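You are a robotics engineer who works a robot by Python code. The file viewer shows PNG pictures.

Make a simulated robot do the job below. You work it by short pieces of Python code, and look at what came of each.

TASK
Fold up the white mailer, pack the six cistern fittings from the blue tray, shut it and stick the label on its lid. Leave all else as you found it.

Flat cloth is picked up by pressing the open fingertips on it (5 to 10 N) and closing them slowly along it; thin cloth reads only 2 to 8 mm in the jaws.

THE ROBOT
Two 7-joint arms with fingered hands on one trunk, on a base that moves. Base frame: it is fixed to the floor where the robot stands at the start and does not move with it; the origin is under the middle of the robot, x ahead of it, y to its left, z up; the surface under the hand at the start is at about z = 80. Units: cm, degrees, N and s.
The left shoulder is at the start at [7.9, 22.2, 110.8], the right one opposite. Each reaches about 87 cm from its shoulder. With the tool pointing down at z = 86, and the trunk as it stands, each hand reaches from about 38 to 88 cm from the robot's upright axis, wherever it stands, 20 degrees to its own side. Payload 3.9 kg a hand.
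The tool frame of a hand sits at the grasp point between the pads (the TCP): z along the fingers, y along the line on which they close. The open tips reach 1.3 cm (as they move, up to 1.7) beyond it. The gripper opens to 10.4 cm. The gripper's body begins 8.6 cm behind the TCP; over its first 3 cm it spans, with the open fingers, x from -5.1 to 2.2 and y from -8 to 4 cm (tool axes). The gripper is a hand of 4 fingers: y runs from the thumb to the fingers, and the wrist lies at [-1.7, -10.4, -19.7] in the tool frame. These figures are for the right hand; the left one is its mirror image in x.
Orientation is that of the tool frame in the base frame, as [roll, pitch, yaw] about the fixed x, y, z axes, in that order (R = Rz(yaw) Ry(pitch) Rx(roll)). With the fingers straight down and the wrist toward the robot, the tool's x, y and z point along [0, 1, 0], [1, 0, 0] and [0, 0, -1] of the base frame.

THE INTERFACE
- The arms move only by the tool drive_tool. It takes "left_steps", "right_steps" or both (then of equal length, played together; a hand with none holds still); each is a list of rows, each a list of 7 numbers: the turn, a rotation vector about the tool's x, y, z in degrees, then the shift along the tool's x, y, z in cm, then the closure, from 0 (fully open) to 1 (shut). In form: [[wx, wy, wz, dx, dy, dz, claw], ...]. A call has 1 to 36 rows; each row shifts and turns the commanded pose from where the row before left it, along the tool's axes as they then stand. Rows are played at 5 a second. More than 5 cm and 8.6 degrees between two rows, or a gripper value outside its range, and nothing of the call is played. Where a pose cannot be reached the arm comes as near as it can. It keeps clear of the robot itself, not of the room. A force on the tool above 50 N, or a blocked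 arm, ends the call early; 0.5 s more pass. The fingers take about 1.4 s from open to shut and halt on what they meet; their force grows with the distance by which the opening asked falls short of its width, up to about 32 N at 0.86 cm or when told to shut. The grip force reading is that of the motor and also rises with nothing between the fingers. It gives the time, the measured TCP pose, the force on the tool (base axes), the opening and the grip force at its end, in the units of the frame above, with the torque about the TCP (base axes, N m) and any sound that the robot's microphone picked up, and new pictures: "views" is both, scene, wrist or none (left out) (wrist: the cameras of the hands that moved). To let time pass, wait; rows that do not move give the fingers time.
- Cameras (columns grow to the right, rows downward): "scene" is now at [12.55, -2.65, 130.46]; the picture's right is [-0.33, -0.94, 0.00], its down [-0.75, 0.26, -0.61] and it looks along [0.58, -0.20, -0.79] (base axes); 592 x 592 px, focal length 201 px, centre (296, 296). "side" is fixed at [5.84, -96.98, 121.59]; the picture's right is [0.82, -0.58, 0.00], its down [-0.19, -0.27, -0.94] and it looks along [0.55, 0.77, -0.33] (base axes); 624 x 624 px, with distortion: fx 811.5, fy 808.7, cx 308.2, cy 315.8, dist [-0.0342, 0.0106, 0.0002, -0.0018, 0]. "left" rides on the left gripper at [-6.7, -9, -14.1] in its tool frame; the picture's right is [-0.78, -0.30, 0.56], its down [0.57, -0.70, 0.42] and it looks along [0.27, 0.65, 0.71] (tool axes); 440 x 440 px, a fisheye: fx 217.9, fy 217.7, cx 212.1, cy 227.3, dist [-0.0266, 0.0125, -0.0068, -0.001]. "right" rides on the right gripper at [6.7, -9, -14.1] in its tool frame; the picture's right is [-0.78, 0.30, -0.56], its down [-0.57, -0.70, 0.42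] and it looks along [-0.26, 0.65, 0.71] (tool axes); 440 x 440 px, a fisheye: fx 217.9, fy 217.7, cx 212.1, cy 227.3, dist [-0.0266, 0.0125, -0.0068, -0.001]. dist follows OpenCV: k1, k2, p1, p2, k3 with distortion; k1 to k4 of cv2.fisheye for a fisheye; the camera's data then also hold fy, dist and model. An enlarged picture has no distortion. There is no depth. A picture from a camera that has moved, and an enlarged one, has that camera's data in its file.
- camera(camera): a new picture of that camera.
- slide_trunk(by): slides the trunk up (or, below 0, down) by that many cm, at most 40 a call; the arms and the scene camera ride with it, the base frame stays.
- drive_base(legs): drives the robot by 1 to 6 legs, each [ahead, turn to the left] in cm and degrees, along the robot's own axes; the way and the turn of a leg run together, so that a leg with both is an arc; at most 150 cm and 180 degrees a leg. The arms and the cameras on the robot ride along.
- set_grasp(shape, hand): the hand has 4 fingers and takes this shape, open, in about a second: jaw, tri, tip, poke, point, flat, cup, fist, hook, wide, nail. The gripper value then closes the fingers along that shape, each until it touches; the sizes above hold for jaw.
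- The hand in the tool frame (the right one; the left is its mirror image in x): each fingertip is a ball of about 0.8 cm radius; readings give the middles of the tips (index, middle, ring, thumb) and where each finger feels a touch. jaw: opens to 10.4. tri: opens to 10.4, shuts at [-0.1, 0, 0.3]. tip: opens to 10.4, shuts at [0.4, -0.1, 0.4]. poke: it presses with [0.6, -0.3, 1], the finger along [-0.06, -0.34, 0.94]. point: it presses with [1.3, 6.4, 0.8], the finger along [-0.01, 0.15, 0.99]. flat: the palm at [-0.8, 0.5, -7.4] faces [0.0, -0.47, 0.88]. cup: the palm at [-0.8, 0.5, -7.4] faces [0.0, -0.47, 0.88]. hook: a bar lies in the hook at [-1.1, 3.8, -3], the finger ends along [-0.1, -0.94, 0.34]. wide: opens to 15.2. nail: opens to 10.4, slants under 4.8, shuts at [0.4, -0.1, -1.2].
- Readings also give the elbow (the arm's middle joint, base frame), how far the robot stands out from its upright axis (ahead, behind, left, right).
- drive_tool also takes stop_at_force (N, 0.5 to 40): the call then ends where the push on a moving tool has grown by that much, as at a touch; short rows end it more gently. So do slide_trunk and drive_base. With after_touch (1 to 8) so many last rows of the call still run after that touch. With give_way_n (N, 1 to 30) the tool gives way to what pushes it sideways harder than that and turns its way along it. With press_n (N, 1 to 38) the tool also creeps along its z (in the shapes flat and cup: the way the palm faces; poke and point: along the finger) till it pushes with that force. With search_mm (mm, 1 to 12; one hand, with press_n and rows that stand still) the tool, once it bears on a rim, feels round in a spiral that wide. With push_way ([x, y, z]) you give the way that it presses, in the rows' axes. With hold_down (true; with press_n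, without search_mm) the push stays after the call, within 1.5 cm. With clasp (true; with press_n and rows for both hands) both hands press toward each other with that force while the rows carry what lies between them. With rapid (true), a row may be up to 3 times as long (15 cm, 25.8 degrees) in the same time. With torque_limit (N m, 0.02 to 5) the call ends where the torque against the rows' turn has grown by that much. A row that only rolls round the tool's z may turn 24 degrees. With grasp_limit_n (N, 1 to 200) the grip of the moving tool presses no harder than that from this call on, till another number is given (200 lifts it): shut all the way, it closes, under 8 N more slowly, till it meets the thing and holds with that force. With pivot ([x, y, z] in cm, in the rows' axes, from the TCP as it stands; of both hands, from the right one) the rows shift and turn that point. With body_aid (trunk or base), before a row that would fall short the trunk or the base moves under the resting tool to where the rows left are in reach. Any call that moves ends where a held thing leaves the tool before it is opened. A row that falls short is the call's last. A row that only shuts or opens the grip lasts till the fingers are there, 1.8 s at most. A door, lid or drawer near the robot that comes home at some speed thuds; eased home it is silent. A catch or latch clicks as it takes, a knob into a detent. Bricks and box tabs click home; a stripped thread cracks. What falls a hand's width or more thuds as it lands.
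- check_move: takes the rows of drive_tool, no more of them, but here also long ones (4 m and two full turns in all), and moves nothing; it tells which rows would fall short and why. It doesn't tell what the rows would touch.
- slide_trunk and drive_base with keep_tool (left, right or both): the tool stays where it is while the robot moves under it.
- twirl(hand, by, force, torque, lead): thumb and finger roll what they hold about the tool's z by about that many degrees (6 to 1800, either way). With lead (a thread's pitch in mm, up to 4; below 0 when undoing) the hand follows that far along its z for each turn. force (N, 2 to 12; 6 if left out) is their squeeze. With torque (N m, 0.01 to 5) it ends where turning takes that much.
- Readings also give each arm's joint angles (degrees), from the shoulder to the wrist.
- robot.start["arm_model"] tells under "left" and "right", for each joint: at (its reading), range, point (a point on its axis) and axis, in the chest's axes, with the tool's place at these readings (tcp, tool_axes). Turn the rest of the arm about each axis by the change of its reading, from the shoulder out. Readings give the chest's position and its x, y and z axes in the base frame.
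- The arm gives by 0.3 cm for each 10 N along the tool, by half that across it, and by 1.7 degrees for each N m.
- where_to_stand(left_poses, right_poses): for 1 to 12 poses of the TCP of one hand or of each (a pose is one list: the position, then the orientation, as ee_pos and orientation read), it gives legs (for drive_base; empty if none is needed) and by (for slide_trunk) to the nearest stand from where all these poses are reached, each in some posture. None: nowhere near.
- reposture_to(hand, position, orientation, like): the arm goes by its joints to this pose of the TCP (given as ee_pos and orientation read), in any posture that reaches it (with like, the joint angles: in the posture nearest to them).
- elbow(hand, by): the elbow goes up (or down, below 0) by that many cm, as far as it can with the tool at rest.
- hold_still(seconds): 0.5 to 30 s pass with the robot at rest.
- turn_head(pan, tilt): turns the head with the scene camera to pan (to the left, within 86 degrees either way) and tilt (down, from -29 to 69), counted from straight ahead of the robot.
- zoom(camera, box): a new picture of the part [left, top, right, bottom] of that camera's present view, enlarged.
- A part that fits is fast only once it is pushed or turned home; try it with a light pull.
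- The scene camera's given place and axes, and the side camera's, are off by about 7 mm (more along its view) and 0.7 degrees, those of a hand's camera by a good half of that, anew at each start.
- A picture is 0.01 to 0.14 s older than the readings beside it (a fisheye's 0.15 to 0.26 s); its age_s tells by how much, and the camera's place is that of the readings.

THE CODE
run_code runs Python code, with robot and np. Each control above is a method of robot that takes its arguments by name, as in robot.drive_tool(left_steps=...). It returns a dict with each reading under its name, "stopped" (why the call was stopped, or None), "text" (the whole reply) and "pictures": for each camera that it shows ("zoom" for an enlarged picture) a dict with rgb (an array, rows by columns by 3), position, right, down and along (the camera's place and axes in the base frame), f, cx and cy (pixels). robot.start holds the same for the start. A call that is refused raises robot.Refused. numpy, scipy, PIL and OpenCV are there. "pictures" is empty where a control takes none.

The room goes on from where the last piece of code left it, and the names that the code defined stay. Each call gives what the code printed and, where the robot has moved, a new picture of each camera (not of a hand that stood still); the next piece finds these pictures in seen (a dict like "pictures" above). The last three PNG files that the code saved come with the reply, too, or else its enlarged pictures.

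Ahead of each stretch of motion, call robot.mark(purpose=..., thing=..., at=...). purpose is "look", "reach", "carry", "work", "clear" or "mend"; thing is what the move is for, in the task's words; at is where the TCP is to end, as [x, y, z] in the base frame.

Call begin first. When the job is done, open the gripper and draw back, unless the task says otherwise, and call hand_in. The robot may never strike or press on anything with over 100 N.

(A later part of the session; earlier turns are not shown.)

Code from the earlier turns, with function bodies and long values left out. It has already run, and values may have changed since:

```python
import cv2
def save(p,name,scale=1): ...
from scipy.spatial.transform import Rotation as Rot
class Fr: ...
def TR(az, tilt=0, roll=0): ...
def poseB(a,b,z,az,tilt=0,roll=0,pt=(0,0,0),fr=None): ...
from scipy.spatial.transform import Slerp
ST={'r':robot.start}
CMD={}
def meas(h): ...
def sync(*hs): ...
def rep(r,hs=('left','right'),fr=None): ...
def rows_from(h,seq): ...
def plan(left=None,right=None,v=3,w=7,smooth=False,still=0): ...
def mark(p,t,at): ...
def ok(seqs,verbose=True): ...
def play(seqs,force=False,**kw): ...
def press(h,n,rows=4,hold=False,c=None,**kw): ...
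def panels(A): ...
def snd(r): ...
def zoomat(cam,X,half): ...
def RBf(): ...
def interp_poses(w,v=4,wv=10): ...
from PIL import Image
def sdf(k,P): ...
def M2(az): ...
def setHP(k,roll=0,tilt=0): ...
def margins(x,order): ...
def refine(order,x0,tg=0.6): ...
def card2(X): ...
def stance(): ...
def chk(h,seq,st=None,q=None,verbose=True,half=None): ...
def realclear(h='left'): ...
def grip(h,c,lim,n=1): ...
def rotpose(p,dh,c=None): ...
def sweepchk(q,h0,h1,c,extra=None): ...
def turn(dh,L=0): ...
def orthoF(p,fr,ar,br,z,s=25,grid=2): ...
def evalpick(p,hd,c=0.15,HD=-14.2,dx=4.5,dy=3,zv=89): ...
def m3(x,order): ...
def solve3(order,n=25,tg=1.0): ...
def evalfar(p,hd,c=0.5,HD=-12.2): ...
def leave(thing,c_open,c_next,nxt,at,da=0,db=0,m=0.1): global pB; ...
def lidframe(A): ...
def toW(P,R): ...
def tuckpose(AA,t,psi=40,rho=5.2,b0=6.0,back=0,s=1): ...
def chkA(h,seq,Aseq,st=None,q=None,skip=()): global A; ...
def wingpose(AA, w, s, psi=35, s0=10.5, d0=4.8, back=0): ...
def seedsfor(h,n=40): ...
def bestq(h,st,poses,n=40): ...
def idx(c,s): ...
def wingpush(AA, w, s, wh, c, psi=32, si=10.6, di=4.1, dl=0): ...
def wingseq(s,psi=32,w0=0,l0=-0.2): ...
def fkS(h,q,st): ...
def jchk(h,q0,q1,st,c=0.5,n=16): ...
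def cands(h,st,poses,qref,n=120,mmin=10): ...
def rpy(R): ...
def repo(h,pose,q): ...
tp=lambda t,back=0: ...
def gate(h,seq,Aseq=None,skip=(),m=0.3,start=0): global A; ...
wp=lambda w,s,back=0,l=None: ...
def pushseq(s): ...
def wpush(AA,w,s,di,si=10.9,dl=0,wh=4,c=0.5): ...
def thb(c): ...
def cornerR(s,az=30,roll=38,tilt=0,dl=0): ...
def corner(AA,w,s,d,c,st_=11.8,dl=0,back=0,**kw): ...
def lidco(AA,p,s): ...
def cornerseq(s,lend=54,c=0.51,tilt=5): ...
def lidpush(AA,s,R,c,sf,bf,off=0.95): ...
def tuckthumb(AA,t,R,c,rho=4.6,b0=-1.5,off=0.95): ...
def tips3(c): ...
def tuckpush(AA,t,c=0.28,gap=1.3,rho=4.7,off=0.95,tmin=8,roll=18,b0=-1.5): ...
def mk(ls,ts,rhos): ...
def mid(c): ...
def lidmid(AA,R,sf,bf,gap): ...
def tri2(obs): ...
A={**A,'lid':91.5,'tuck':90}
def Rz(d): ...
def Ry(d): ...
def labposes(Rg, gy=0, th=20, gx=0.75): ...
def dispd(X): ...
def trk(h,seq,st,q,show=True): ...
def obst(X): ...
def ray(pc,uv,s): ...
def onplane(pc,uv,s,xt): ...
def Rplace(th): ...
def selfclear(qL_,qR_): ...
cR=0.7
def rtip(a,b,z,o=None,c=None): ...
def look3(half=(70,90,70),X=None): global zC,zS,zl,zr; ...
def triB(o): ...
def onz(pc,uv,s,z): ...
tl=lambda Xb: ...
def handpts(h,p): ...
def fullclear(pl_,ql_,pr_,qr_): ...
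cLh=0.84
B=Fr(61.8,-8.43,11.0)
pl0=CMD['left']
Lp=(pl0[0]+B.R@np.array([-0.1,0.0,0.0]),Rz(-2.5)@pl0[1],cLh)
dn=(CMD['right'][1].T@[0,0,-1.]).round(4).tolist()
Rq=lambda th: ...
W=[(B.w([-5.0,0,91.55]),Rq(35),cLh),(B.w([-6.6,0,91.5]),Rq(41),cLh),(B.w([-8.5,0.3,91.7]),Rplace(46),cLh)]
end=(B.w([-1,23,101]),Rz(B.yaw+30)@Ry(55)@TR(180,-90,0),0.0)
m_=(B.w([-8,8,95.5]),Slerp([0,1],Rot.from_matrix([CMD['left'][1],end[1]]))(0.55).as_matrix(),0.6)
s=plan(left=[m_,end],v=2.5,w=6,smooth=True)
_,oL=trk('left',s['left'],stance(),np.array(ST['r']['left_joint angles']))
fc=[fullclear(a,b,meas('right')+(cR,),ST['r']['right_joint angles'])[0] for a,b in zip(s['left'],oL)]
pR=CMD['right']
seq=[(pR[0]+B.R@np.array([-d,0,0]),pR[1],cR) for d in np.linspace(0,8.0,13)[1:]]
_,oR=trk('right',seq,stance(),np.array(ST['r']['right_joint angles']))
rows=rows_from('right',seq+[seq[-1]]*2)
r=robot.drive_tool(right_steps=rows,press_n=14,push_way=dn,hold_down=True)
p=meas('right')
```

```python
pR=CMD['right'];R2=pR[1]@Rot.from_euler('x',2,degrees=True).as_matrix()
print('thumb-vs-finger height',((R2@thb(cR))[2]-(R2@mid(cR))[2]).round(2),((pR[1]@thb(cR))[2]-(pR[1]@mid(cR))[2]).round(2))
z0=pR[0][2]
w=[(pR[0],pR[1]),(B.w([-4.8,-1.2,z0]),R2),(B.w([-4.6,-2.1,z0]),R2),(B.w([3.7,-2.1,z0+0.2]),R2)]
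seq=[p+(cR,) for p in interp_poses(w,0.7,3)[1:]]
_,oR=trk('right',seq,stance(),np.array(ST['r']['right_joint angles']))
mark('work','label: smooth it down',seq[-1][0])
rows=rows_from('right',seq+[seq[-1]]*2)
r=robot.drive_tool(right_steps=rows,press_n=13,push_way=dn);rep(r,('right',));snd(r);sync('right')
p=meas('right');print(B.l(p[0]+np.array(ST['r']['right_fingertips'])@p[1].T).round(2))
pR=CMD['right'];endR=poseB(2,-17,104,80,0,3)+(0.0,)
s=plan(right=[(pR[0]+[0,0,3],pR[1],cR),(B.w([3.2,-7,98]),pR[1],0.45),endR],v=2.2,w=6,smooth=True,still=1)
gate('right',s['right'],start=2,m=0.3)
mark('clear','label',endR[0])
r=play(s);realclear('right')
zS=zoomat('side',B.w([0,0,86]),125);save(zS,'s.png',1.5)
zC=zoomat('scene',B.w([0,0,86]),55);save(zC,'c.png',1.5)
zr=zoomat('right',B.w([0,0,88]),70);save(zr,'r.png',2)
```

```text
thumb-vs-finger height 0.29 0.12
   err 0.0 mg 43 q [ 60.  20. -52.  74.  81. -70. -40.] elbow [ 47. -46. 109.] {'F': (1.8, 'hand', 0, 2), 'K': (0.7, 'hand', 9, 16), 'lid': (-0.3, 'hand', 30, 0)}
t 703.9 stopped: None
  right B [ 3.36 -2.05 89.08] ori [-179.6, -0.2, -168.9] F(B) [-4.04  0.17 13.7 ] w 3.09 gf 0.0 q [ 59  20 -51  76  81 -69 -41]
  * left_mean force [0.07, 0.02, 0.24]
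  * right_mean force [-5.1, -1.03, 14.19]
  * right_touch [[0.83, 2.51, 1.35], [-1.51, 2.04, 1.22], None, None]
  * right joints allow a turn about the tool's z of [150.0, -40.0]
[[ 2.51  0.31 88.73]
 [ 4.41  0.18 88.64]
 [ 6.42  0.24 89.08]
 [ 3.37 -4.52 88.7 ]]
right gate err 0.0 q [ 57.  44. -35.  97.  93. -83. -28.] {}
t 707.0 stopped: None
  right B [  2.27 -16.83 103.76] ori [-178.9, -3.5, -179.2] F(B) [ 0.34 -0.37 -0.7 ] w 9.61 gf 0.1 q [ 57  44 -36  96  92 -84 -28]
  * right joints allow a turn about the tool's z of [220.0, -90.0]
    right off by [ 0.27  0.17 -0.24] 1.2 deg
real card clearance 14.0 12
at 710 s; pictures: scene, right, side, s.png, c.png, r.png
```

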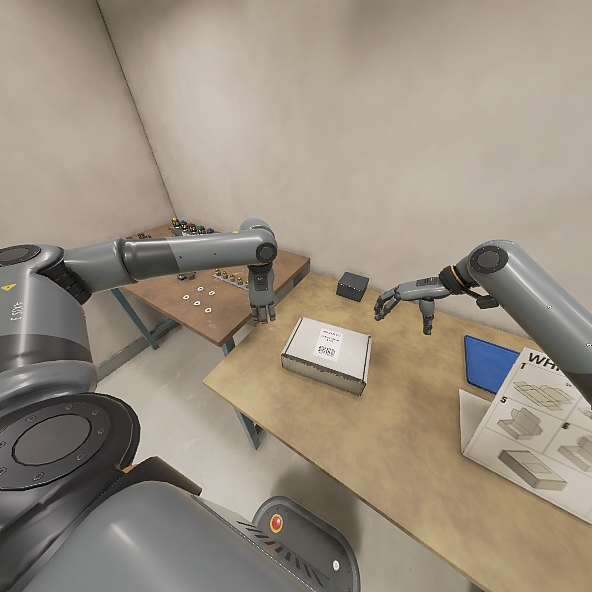

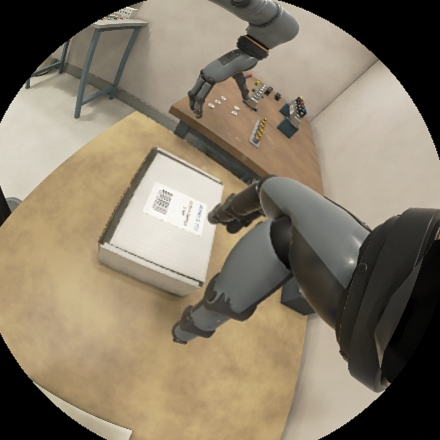

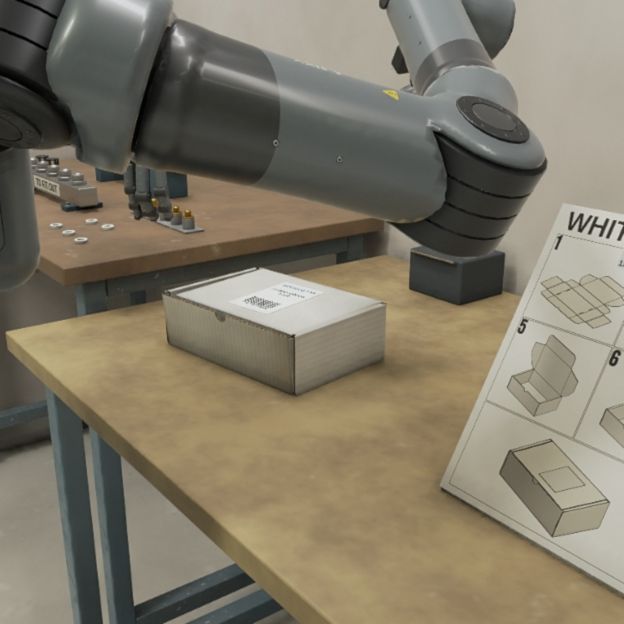

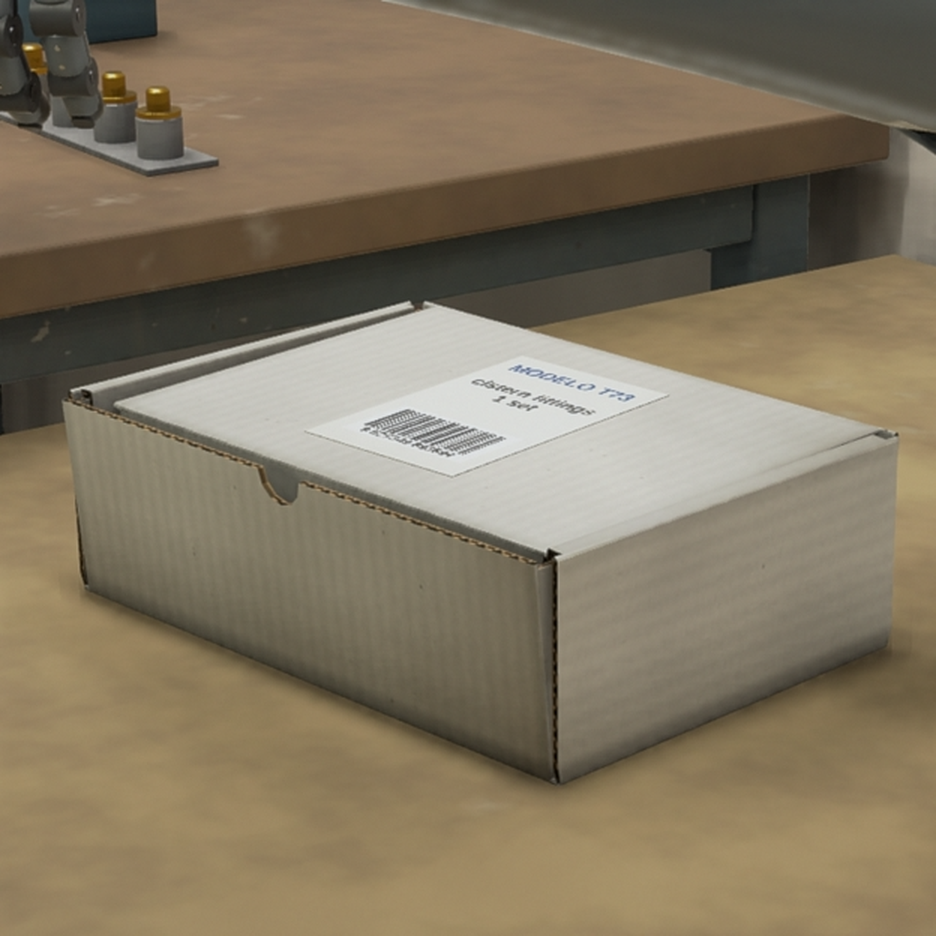

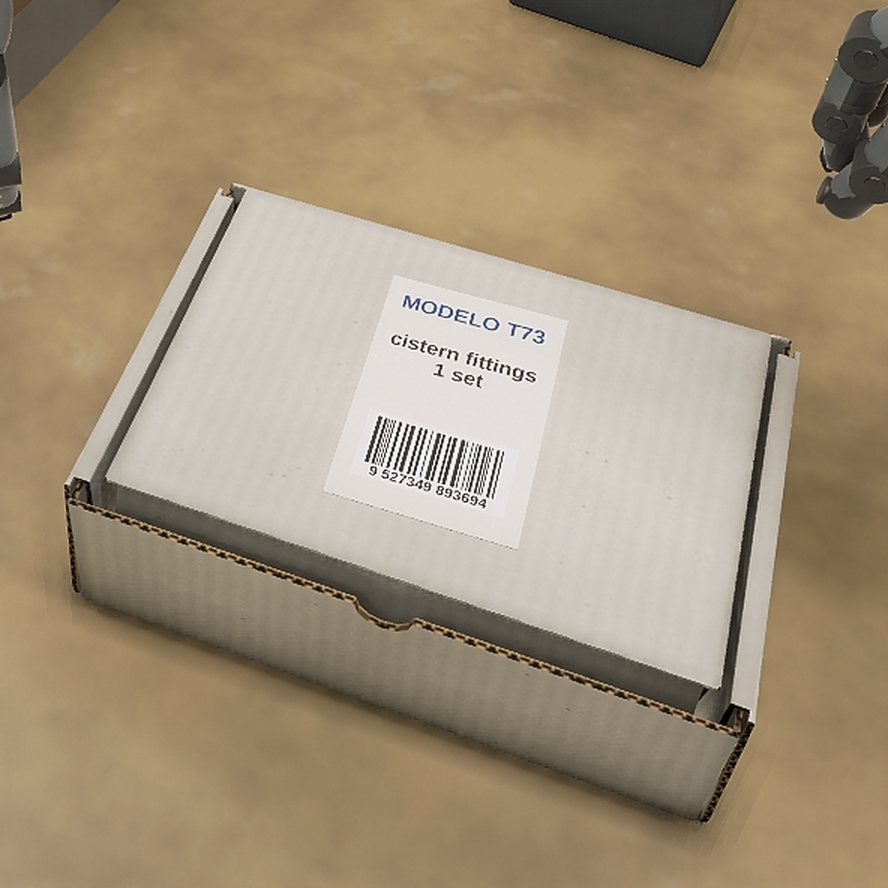

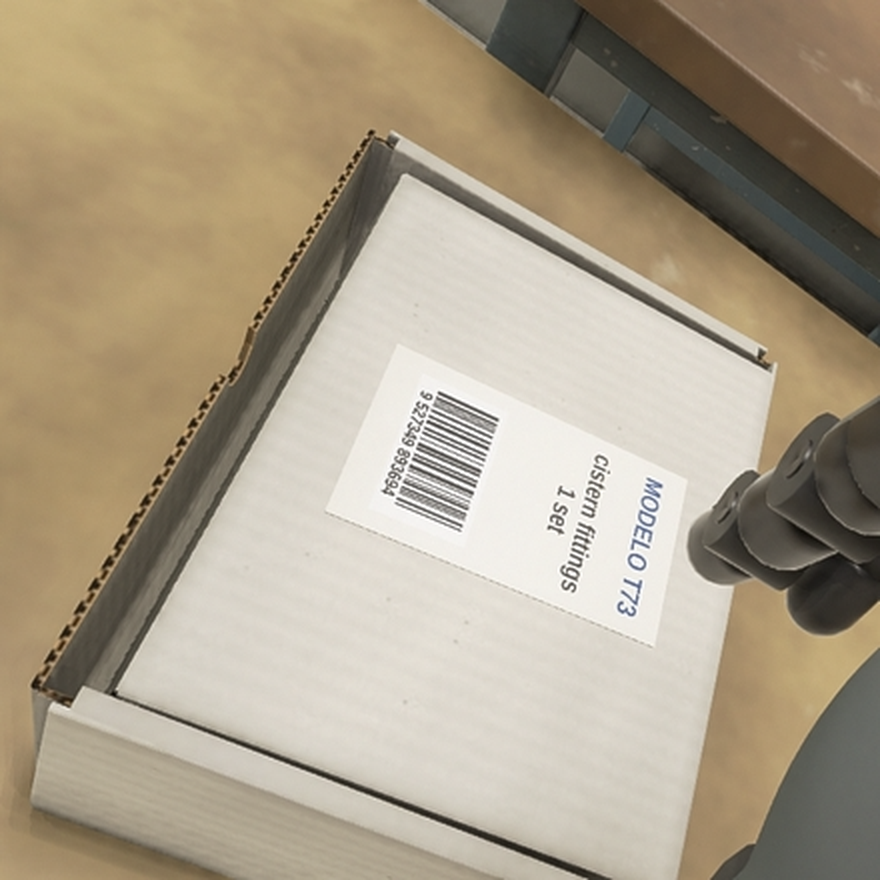

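```python
for k,o in{'lid FL':[(zS,(114,404),1.5),(zC,(107,480),1.5),(zr,(403,175),2)],'lid FR':[(zC,(720,687),1.5),(zr,(116,693),2)],
           'lid KL':[(zS,(430,303),1.5),(zC,(245,187),1.5),(zr,(770,368),2)],'lid KR':[(zS,(878,430),1.5),(zC,(771,336),1.5)],
           'F top L':[(zS,(64,400),1.5),(zC,(72,503),1.5),(zr,(372,130),2)],'F top R':[(zS,(540,564),1.5),(zC,(738,733),1.5),(zr,(34,686),2)],
           'side L back':[(zS,(410,302),1.5),(zC,(220,189),1.5),(zr,(767,348),2)],'side R back':[(zS,(897,435),1.5),(zC,(799,353),1.5)],
           'side L front':[(zS,(72,390),1.5),(zC,(66,483),1.5),(zr,(394,131),2)],'side R front':[(zS,(558,557),1.5),(zC,(754,722),1.5),(zr,(50,706),2)],
           'label NL':[(zS,(304,431),1.5),(zC,(324,491),1.5),(zr,(399,344),2)],'label NR':[(zS,(449,476),1.5),(zC,(518,548),1.5),(zr,(326,512),2)],
           'label FL':[(zS,(521,356),1.5),(zC,(394,276),1.5),(zr,(687,474),2)],'label FR':[(zS,(670,396),1.5),(zC,(567,321),1.5),(zr,(653,646),2)]}.items():
    print(k,triB(o))
```

```text
lid FL (array([-7.02, 11.94, 87.4 ]), np.float64(0.11))
lid FR (array([ -7.11, -11.61,  87.33]), np.float64(0.06))
lid KL (array([ 9.37, 12.08, 88.02]), np.float64(0.07))
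lid KR (array([  9.31, -11.58,  87.89]), np.float64(0.03))
F top L (array([-8.72, 12.71, 87.83]), np.float64(0.11))
F top R (array([ -8.81, -12.41,  87.83]), np.float64(0.14))
side L back (array([ 9.08, 13.15, 87.9 ]), np.float64(0.13))
side R back (array([  8.77, -12.79,  88.04]), np.float64(0.11))
side L front (array([-8.01, 13.23, 87.92]), np.float64(0.12))
side R front (array([ -8.29, -12.81,  88.01]), np.float64(0.1))
label NL (array([-4.56,  3.84, 87.6 ]), np.float64(0.08))
label NR (array([-4.38, -3.76, 87.63]), np.float64(0.12))
label FL (array([ 6.77,  4.21, 87.97]), np.float64(0.1))
label FR (array([ 7.08, -3.41, 87.85]), np.float64(0.09))
at 710 s; pictures: none, as the robot has not moved
```

```python
B=Fr(*B.w([0.33,0.17,0])[:2],11.3);A={**A,'F':85.2,'K':85.5,'lid':96.5,'tuck':82}
print({k:panels(A)[0][k].round(1).tolist() for k in('lid',)})
midL=np.array([1.1,5.95,0.4])
def lfront(a,b,z,th=55,hd=3):
    R=Rz(B.yaw+hd)@Ry(th)@TR(180,-90,0);return (B.w([a,b,z])-R@midL,R,0.0)
for o_ in[(86,5,3),(80,5,8),(70,10,8)]:
    pe=rtip(10.3,1.5,86.7,o_,0.1);print(o_,B.l(pe[0]+np.vstack([tips3(0.1),thb(0.1)])@pe[1].T).round(1).tolist())
    qr,_=trk('right',[pe],stance(),np.array(ST['r']['right_joint angles']))
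for th in(55,65):
    pl_=lfront(-10.6,2.5,86.2,th);ql,_=trk('left',[pl_],stance(),np.array(ST['r']['left_joint angles']))
    print(th,B.l(pl_[0]+(np.vstack([tips3(0),thb(0)])*[-1,1,1])@pl_[1].T).round(1).tolist(),fullclear(pl_,ql,pe,qr))
```

```text
{'lid': [[9.0, -11.8, 88.0], [-7.5, -11.8, 87.5], [-7.5, 11.8, 87.5], [9.0, 11.8, 88.0]]}
(86, 5, 3) [[10.3, 1.5, 86.7], [12.6, 1.4, 86.6], [14.9, 1.2, 86.8], [10.7, -9.3, 85.8]]
   err 0.2 mg 19 q [ 75.   2. -42.  21.  92. -69. -71.] elbow [ 47. -35. 114.] {'K': (0.3, 'hand', 0, 0), 'lid': (0.3, 'hand', 1, 0), 'sR': (2.4, 'hand', 21, 0)}
(80, 5, 8) [[10.3, 1.5, 86.7], [12.5, 1.2, 86.4], [14.9, 0.8, 86.4], [9.6, -9.3, 85.7]]
   err 0.1 mg 19 q [ 75.   2. -42.  21.  93. -69. -64.] elbow [ 47. -36. 114.] {'K': (-0.4, 'hand', 18, 0), 'lid': (-0.2, 'hand', 21, 0), 'sR': (1.9, 'hand', 21, 0)}
(70, 10, 8) [[10.3, 1.5, 86.7], [12.4, 0.8, 86.4], [14.7, 0.0, 86.4], [7.8, -8.9, 84.8]]
   err 0.0 mg 38 q [ 58.  15. -44.  57.  86. -59. -42.] elbow [ 46. -44. 107.] {'K': (-0.5, 'hand', 21, 0), 'lid': (-1.5, 'hand', 21, 0), 'sR': (1.6, 'hand', 21, 0)}
   err 0.0 mg 19 q [ 59.  61. -69. 125.  77. -84. -98.] elbow [ 32.  20. 116.] {'F': (0.7, 'hand', 30, 0), 'lid': (2.4, 'hand', 9, 0)}
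55 [[-10.7, 4.8, 86.2], [-10.6, 2.5, 86.2], [-10.7, 0.1, 86.5], [-1.0, 4.1, 93.1]] (10.3, 54, 38)
   err 0.0 mg 27 q [  60.   57.  -67.  115.   88.  -88. -105.] elbow [ 33.  19. 116.] {'F': (0.7, 'hand', 30, 0), 'lid': (2.3, 'hand', 9, 0)}
65 [[-10.7, 4.8, 86.2], [-10.6, 2.5, 86.2], [-10.6, 0.1, 86.6], [0.1, 4.2, 91.3]] (9.1, 54, 35)
at 710 s; pictures: none, as the robot has not moved
```

```python
o_=(74,8,5);c2=0.85
pe=rtip(10.6,1.0,86.6,o_,c2);print(B.l(pe[0]+np.vstack([tips3(c2),thb(c2)])@pe[1].T).round(1).tolist())
Rw=[rtip(9,-6,97,o_,0.55),rtip(11.3,0,91,o_,c2),pe]
pl_=lfront(-10.7,1.2,86.0,58)
Lw=[lfront(-10,11,95,57,15),lfront(-11.6,2.5,90,58),pl_]
s=plan(left=Lw,right=Rw,v=2.2,w=6,smooth=True);print(len(s['left']))
ql,oL=trk('left',s['left'],stance(),np.array(ST['r']['left_joint angles']));qr,oR=trk('right',s['right'],stance(),np.array(ST['r']['right_joint angles']))
fc=[fullclear(a,b,c_,d)[0] for a,b,c_,d in zip(s['left'],oL,s['right'],oR)];print(fc);ok(s)
```

```text
[[10.6, 1.0, 86.6], [12.4, 0.6, 86.4], [14.3, -0.0, 86.6], [10.5, -2.3, 86.2]]
13
   err 0.0 mg 15 q [ 61.  58. -70. 121.  81. -85. -99.] elbow [ 33.  19. 116.] {'F': (0.8, 'hand', 30, 12), 'lid': (2.5, 'hand', 9, 12)}
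   err 0.0 mg 31 q [ 65.   8. -45.  43.  86. -59. -48.] elbow [ 46. -40. 110.] {'K': (0.1, 'hand', 21, 12), 'lid': (0.1, 'hand', 21, 12)}
[24.0, 23.1, 22.5, 21.8, 21.1, 19.1, 16.5, 14.2, 12.6, 11.9, 11.0, 9.2, 8.7]
check: every row is in reach
left
at 712 s; pictures: scene, side
```

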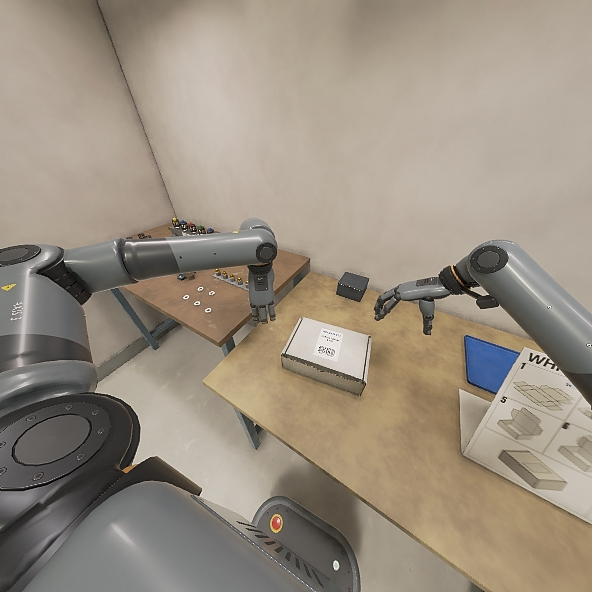

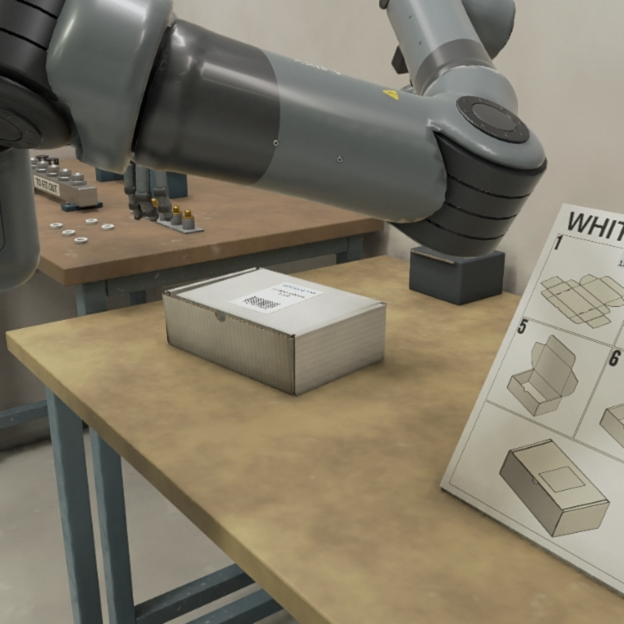

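```python
o_=(79,8,4)
pe=rtip(11.0,1.0,86.8,o_,c2)
Rw=[rtip(9,-6,97,o_,0.55),rtip(11.4,0,91,o_,c2),pe]
s=plan(left=Lw,right=Rw,v=2.2,w=6,smooth=True)
gate('left',s['left'],m=0.4);gate('right',s['right'],m=0.4)
mark('mend','white mailer: square its walls',rtip(9.5,1,86.8,o_,c2)[0])
r=play(s);print(r.get('left_touch'),r.get('right_touch'))
s=plan(left=[lfront(-9.25,1.2,86.0,58)],right=[rtip(9.15,1.0,86.8,o_,c2)],v=0.22,w=3,still=1);print(len(s['left']))
r=play(s,stop_at_force=7);print(r.get('left_touch'),r.get('right_touch'))
for h in('left','right'):
    p=meas(h);print(B.l(p[0]+np.array(ST['r'][h+'_fingertips'])@p[1].T).round(2))
zS=zoomat('side',B.w([0,0,86]),125);save(zS,'s.png',1.5)
zC=zoomat('scene',B.w([0,0,86]),55);save(zC,'c.png',1.5)
zr=zoomat('right',B.w([0,0,88]),130);save(zr,'r.png',2)
```

```text
left gate err 0.0 q [ 61.  58. -70. 121.  81. -85. -99.] {'F': (0.8, 'hand', 30, 12), 'tuck': (2.0, 'hand', 30, 12)}
right gate err 0.0 q [ 73.   1. -41.  25.  91. -63. -62.] {'K': (0.6, 'hand', 0, 12), 'lid': (0.8, 'hand', 1, 12)}
t 715.9 stopped: None
  left B [-6.09  2.6  89.45] ori [-148.2, -0.1, -75.9] F(B) [-0.02  0.41 -0.1 ] w 9.26 gf 0.0 q [ 61  58 -70 122  81 -85 -99]
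  right B [11.44 -1.02 86.16] ori [173.2, -4.2, -179.7] F(B) [ 0.49 -0.61  0.5 ] w 1.62 gf 0.1 q [ 75  -1 -42  20  92 -63 -64]
  * left joints allow a turn about the tool's z of [150.0, -190.0]
  * right joints allow a turn about the tool's z of [0.0, 0.0]
    left off by [-0.16  0.05 -0.04] 0.3 deg
    right off by [-0.06 -0.3  -0.74] 1.3 deg
None None
10
t 718.8 stopped: None
  left B [-4.77  2.65 89.55] ori [-148.7, 0.1, -76.0] F(B) [-4.12  0.31  0.1 ] w 9.33 gf 0.1 q [  62   57  -70  118   82  -85 -101]
  right B [10.02 -1.18 86.22] ori [173.0, -4.4, -179.5] F(B) [ 4.9  -0.47  0.6 ] w 1.45 gf 0.1 q [ 65   8 -44  44  86 -63 -52]
  * left_touch [[-1.13, 5.27, 0.55], [1.24, 5.66, 0.77], [3.58, 5.48, 0.1], None]
  * right_touch [[1.76, 2.34, -1.06], None, None, [0.84, -2.76, -1.95]]
  * left joints allow a turn about the tool's z of [150.0, -190.0]
  * right joints allow a turn about the tool's z of [60.0, 0.0]
    left off by [-0.29  0.09  0.06] 0.8 deg
    right off by [ 0.37 -0.45 -0.68] 1.1 deg
[[-1.13, 5.27, 0.55], [1.24, 5.66, 0.77], [3.58, 5.48, 0.1], None] [[1.76, 2.34, -1.06], None, None, [0.84, -2.76, -1.95]]
[[-9.8   3.6  86.29]
 [-9.7   1.28 86.06]
 [-9.81 -1.09 86.33]
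 [ 0.34  2.86 92.55]]
[[ 9.5   0.61 86.1 ]
 [11.33  0.26 86.02]
 [13.37 -0.14 86.22]
 [ 9.73 -2.83 85.73]]
at 721 s; pictures: scene, right, left, side, s.png, c.png, r.png
```

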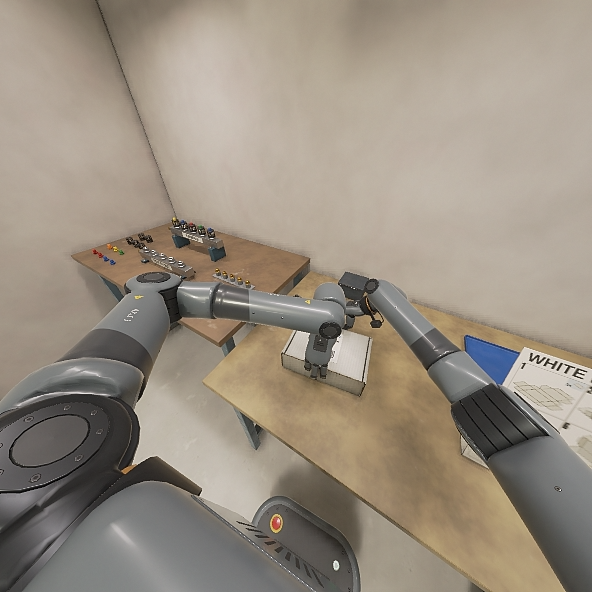

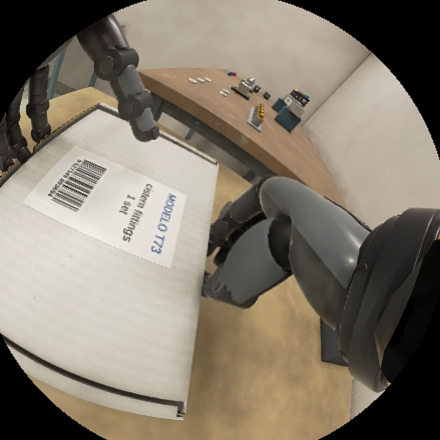

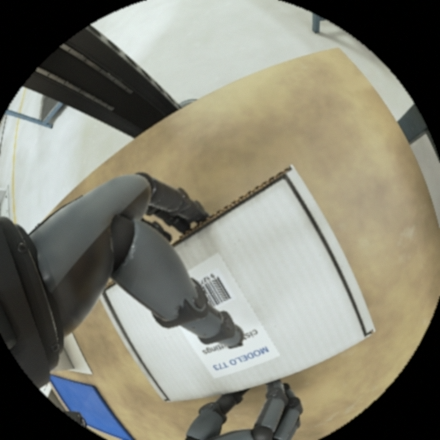

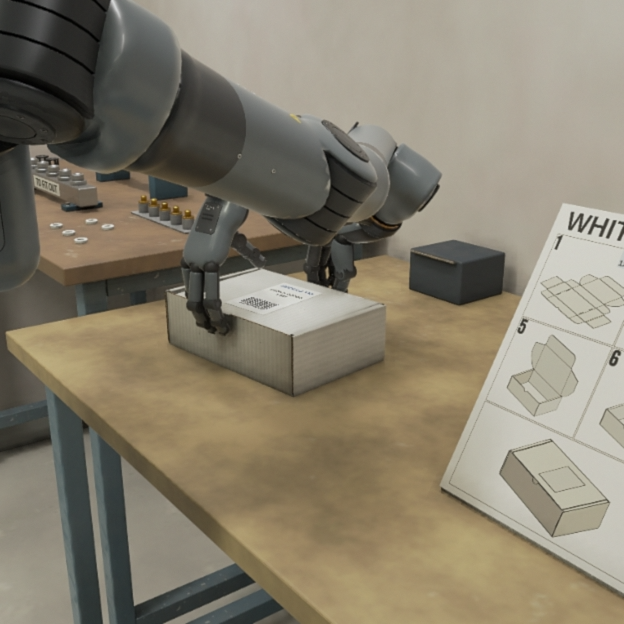

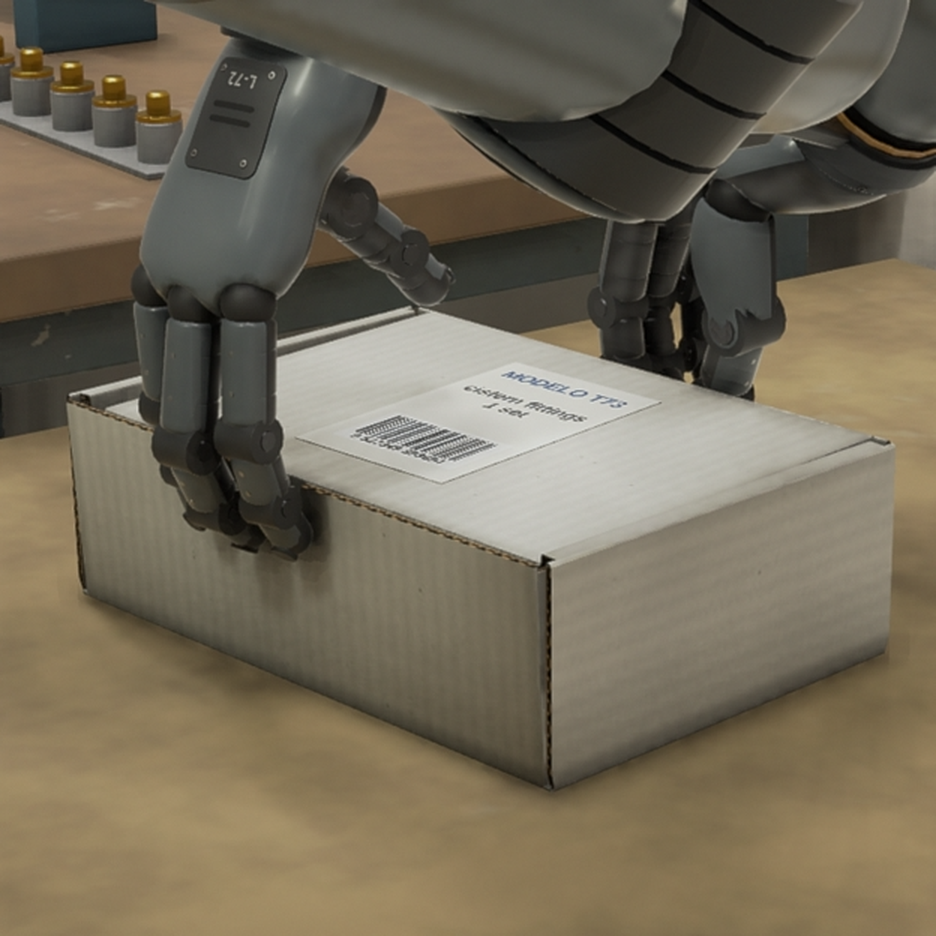

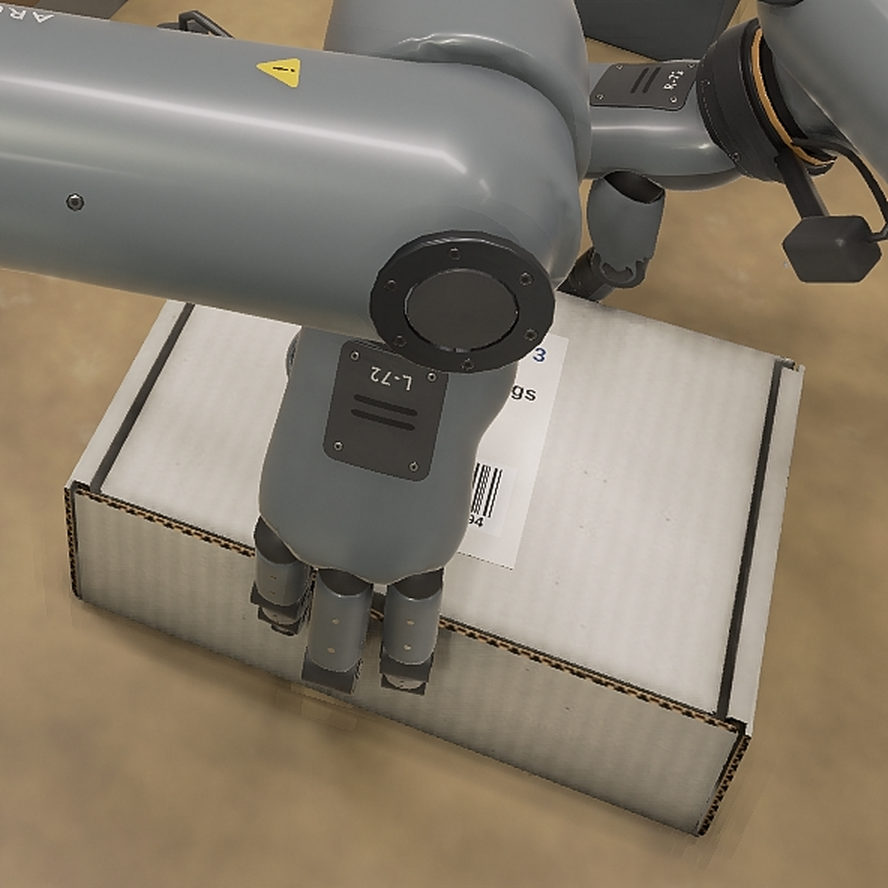

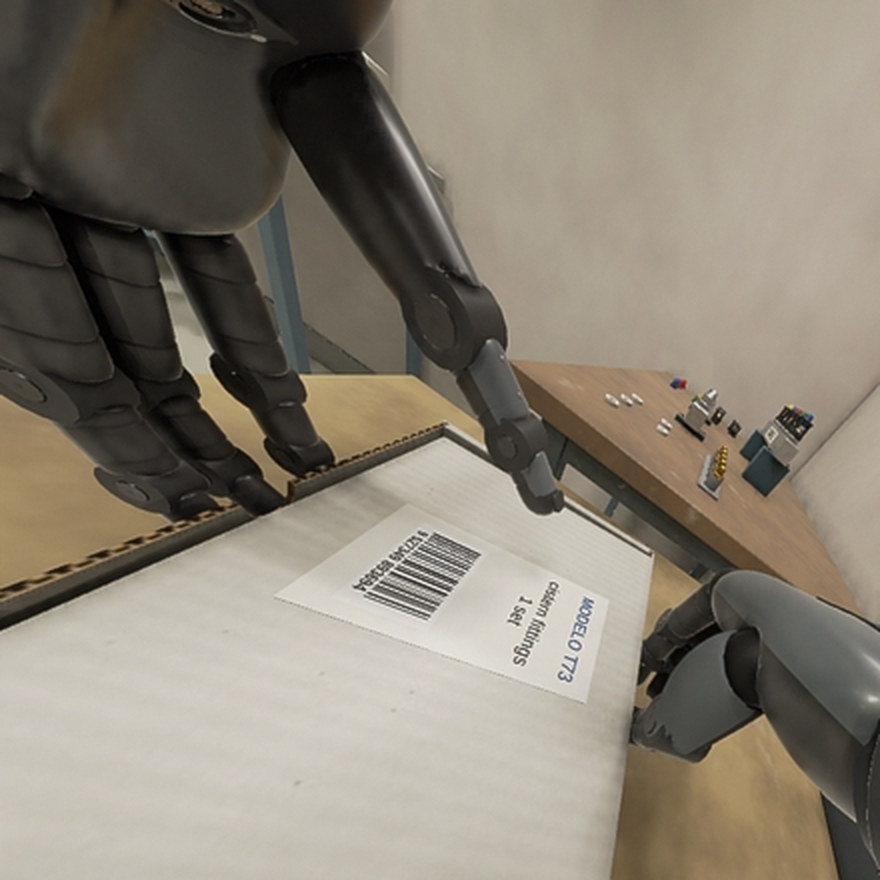

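```python
s=plan(left=[lfront(-9.05,1.2,86.0,58)],right=[rtip(8.6,1.0,86.8,o_,c2)],v=0.15,w=3,still=1);print(len(s['left']))
r=play(s,stop_at_force=4.5)
for h in('left','right'):
    p=meas(h);print(B.l(p[0]+np.array(ST['r'][h+'_fingertips'])@p[1].T).round(2))
zC1=zoomat('scene',B.w([0,0,86]),55);save(zC1,'c1.png',1.5)
endL=(B.w([-3,25,104]),Rz(B.yaw+25)@Ry(57)@TR(180,-90,0),0.0)
endR=poseB(0,-20,107,70,5,4)+(0.0,)
Lw=[lfront(-11.0,1.3,86.5,58),lfront(-11.8,3,92,58),lfront(-10.5,12,97,57,14),endL]
Rw=[rtip(10.6,1.0,87.4,o_,c2),rtip(10.9,0,92,o_,c2),rtip(7.5,-6.5,99,o_,0.5),endR]
sL=[];sR=[];LL=[CMD['left'][:2]+(0.0,)]+Lw;RR=[CMD['right'][:2]+(c2,)]+Rw
for i,n_ in enumerate([3,3,4,5]):
    for seq_,out in((LL,sL),(RR,sR)):
        a_,b_=seq_[i],seq_[i+1];sl=Slerp([0,1],Rot.from_matrix([a_[1],b_[1]]))
        out+=[(a_[0]+(b_[0]-a_[0])*t,sl(t).as_matrix(),a_[2]+(b_[2]-a_[2])*t) for t in np.linspace(0,1,n_+1)[1:]]
s={'left':sL+sL[-1:],'right':sR+sR[-1:]}
A={**A,'F':88,'K':89,'lid':93,'tuck':88}
gate('left',sL,start=2,m=0.4);gate('right',sR,start=2,m=0.4)
mark('clear','white mailer',endR[0])
r=play(s);realclear('right')
zS=zoomat('side',B.w([0,0,86]),125);save(zS,'s.png',1.5)
zC=zoomat('scene',B.w([0,0,86]),55);save(zC,'c.png',1.5)
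zr=zoomat('right',B.w([0,0,88]),70);save(zr,'r.png',2)
```

```text
5
t 725.2 stopped: stopped in row 5 (right hand): the force on the tool changed by as much as was asked; the commanded pose now lies on the row's line, as far along as the tool got
  left B [-4.89  2.68 89.23] ori [-149.2, 0.2, -76.0] F(B) [-4.14  2.25 -1.1 ] w 9.33 gf 0.1 q [  62   57  -70  118   83  -86 -102]
  right B [ 9.56 -1.35 86.1 ] ori [172.9, -4.5, -179.6] F(B) [ 4.65 -0.21  0.7 ] w 1.61 gf 0.1 q [ 64   9 -44  46  86 -62 -50]
  * left_touch [[-1.14, 4.66, 0.78], None, None, None]
  * right_touch [[1.65, 2.34, -0.98], None, None, [0.91, -2.72, -1.86]]
  * left joints allow a turn about the tool's z of [150.0, -190.0]
  * right joints allow a turn about the tool's z of [60.0, -10.0]
  * stopped in row 5 (right hand) the force on the tool changed by as much as was asked; the commanded pose now lies on the row's line, as far along as the tool got
    left off by [-0.61  0.13 -0.26] 1.3 deg
    right off by [ 0.46 -0.63 -0.8 ] 1.1 deg
[[-9.02  3.6  86.12]
 [-9.82  1.37 85.78]
 [-9.71 -1.06 86.07]
 [ 0.24  2.89 92.19]]
[[ 9.04  0.44 85.98]
 [10.87  0.09 85.9 ]
 [12.91 -0.32 86.1 ]
 [ 9.22 -2.88 85.65]]
left gate err 0.0 q [  61.   93.  -54.  119.  104.  -90. -110.] {'F': (1.4, 'hand', 30, 2), 'lid': (2.2, 'hand', 9, 2), 'tuck': (2.0, 'hand', 30, 2)}
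right gate err 0.0 q [ 49.  50. -26. 106.  93. -80. -19.] {'K': (0.6, 'hand', 0, 2), 'lid': (0.7, 'hand', 0, 2)}
t 729.6 stopped: None
  left B [ -2.95  25.03 104.13] ori [-146.4, -0.6, -53.8] F(B) [-0.1   0.53 -0.6 ] w 9.61 gf 0.1 q [  62   93  -54  119  104  -90 -110]
  right B [ -0.13 -19.77 107.14] ori [174.9, -4.0, 171.7] F(B) [ 0.35  0.24 -0.2 ] w 9.76 gf 0.1 q [ 49  50 -26 107  92 -81 -18]
  * left joints allow a turn about the tool's z of [100.0, -90.0]
  * right joints allow a turn about the tool's z of [210.0, -150.0]
    left off by [0.05 0.03 0.13] 0.9 deg
    right off by [-0.13  0.23  0.14] 0.1 deg
real card clearance 15.4 32
at 732 s; pictures: scene, right, left, side, s.png, c.png, r.png
```

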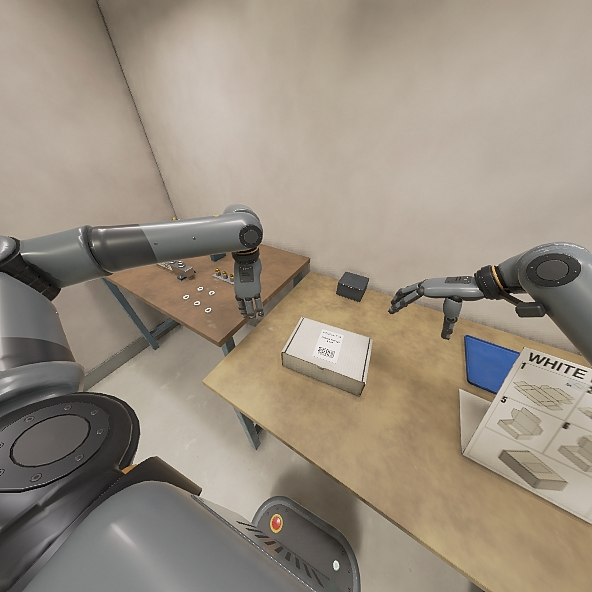

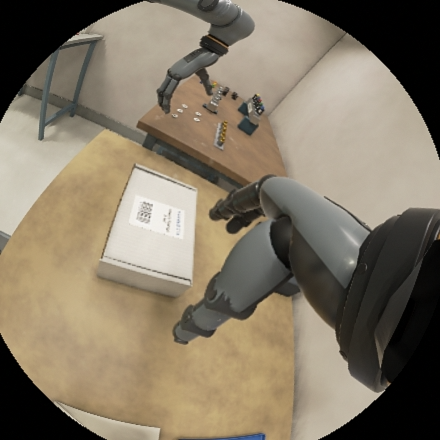

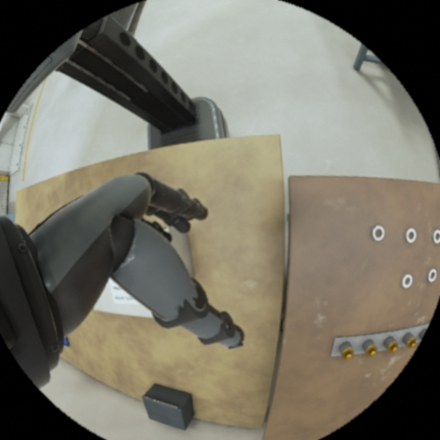

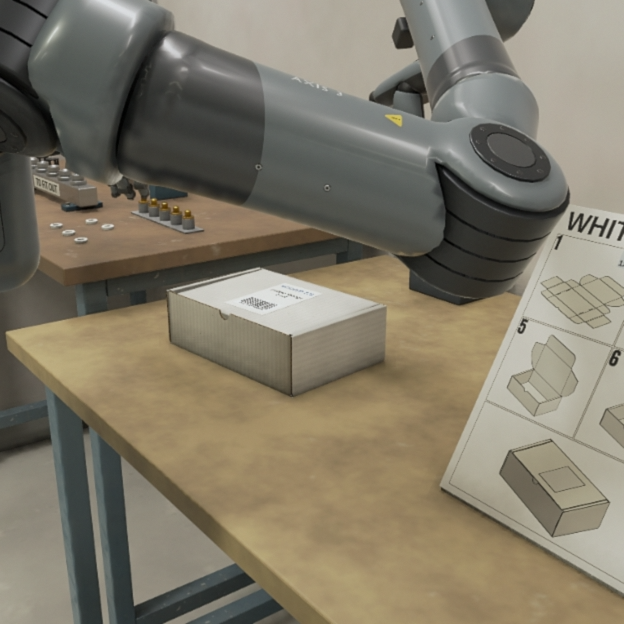

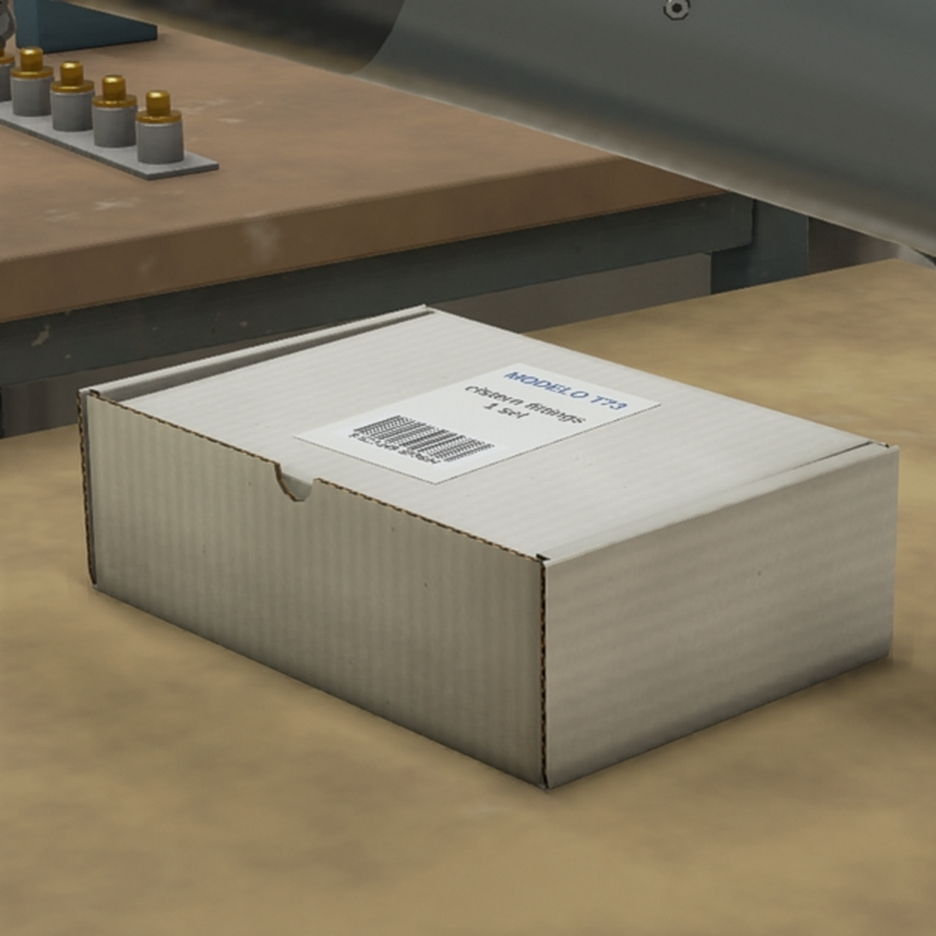

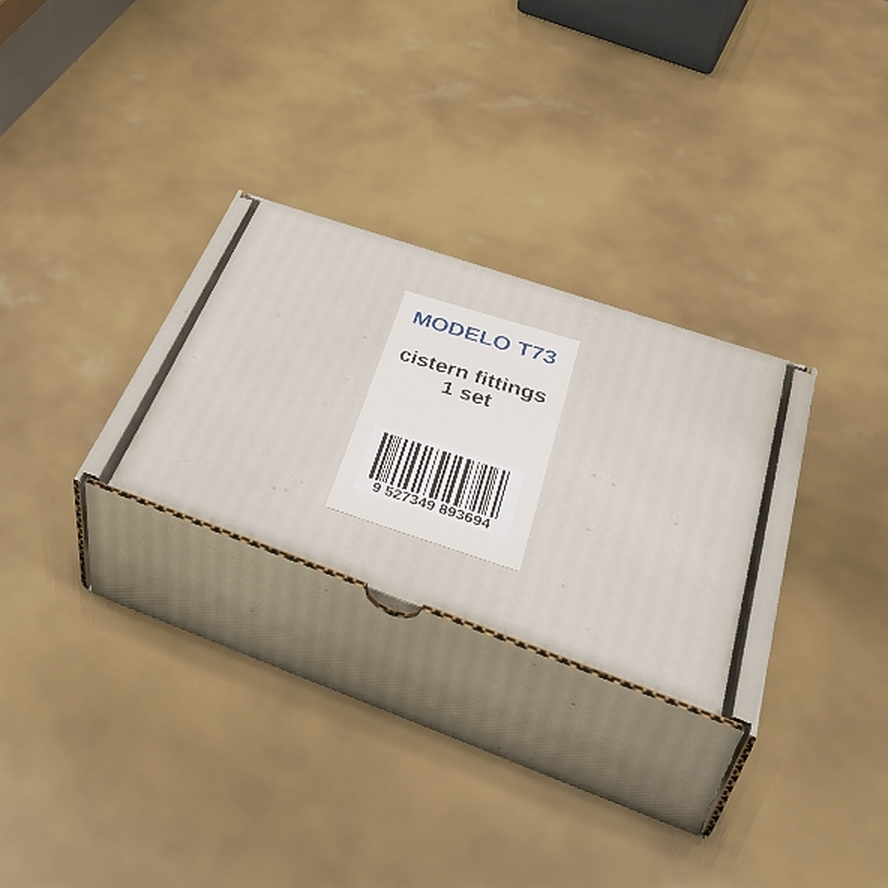

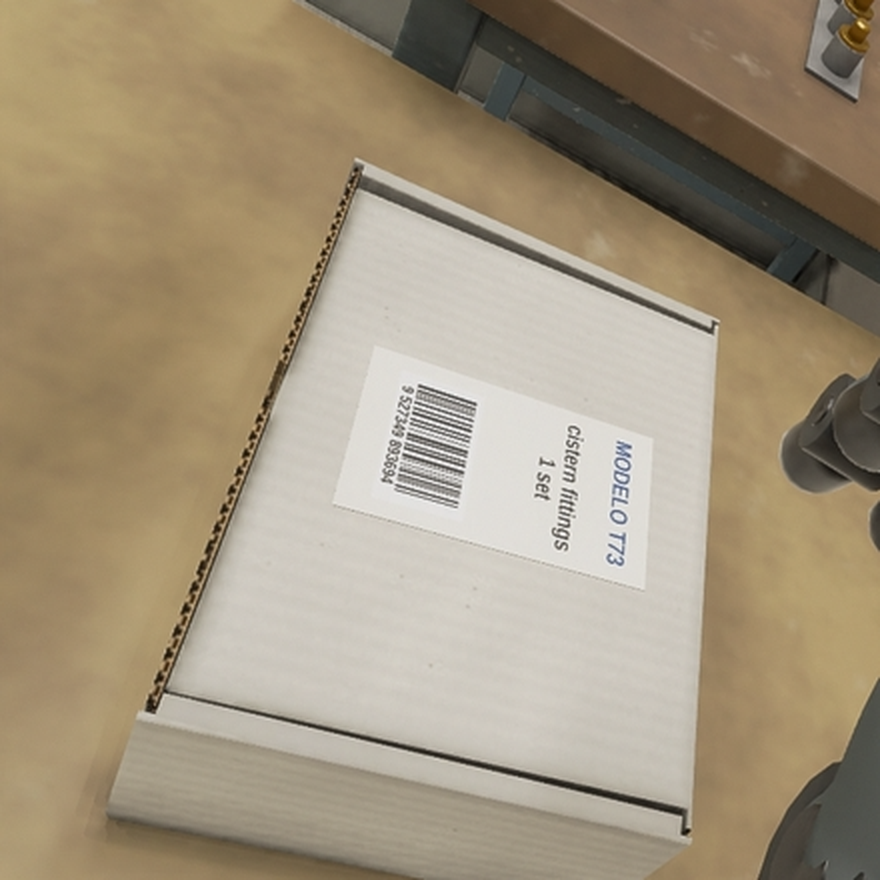

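```python
r=robot.hold_still(seconds=3);snd(r)
zC2=zoomat('scene',B.w([0,0,86]),55)
print('change of the mailer picture',np.abs(cv2.GaussianBlur(zC2['rgb'].astype(np.float32),(0,0),2)-cv2.GaussianBlur(zC['rgb'].astype(np.float32),(0,0),2)).max().round(1)) if 'cv2' in globals() else None
p0_=robot.start['pictures']['side']['rgb'];p1_=robot.camera(camera='side')['pictures']['side']['rgb']
im=Image.new('RGB',(1872,936));im.paste(Image.fromarray(p0_).resize((936,936),Image.LANCZOS),(0,0));im.paste(Image.fromarray(p1_).resize((936,936),Image.LANCZOS),(936,0));im.save('cmp.png')
zT=zoomat('scene',np.array([88,-55,82.]),70);save(zT,'t.png',1.3)
save(zC2,'c.png',1.3)
```

```text
change of the mailer picture 4.4
at 739 s; pictures: scene, side, cmp.png, t.png, c.png
```

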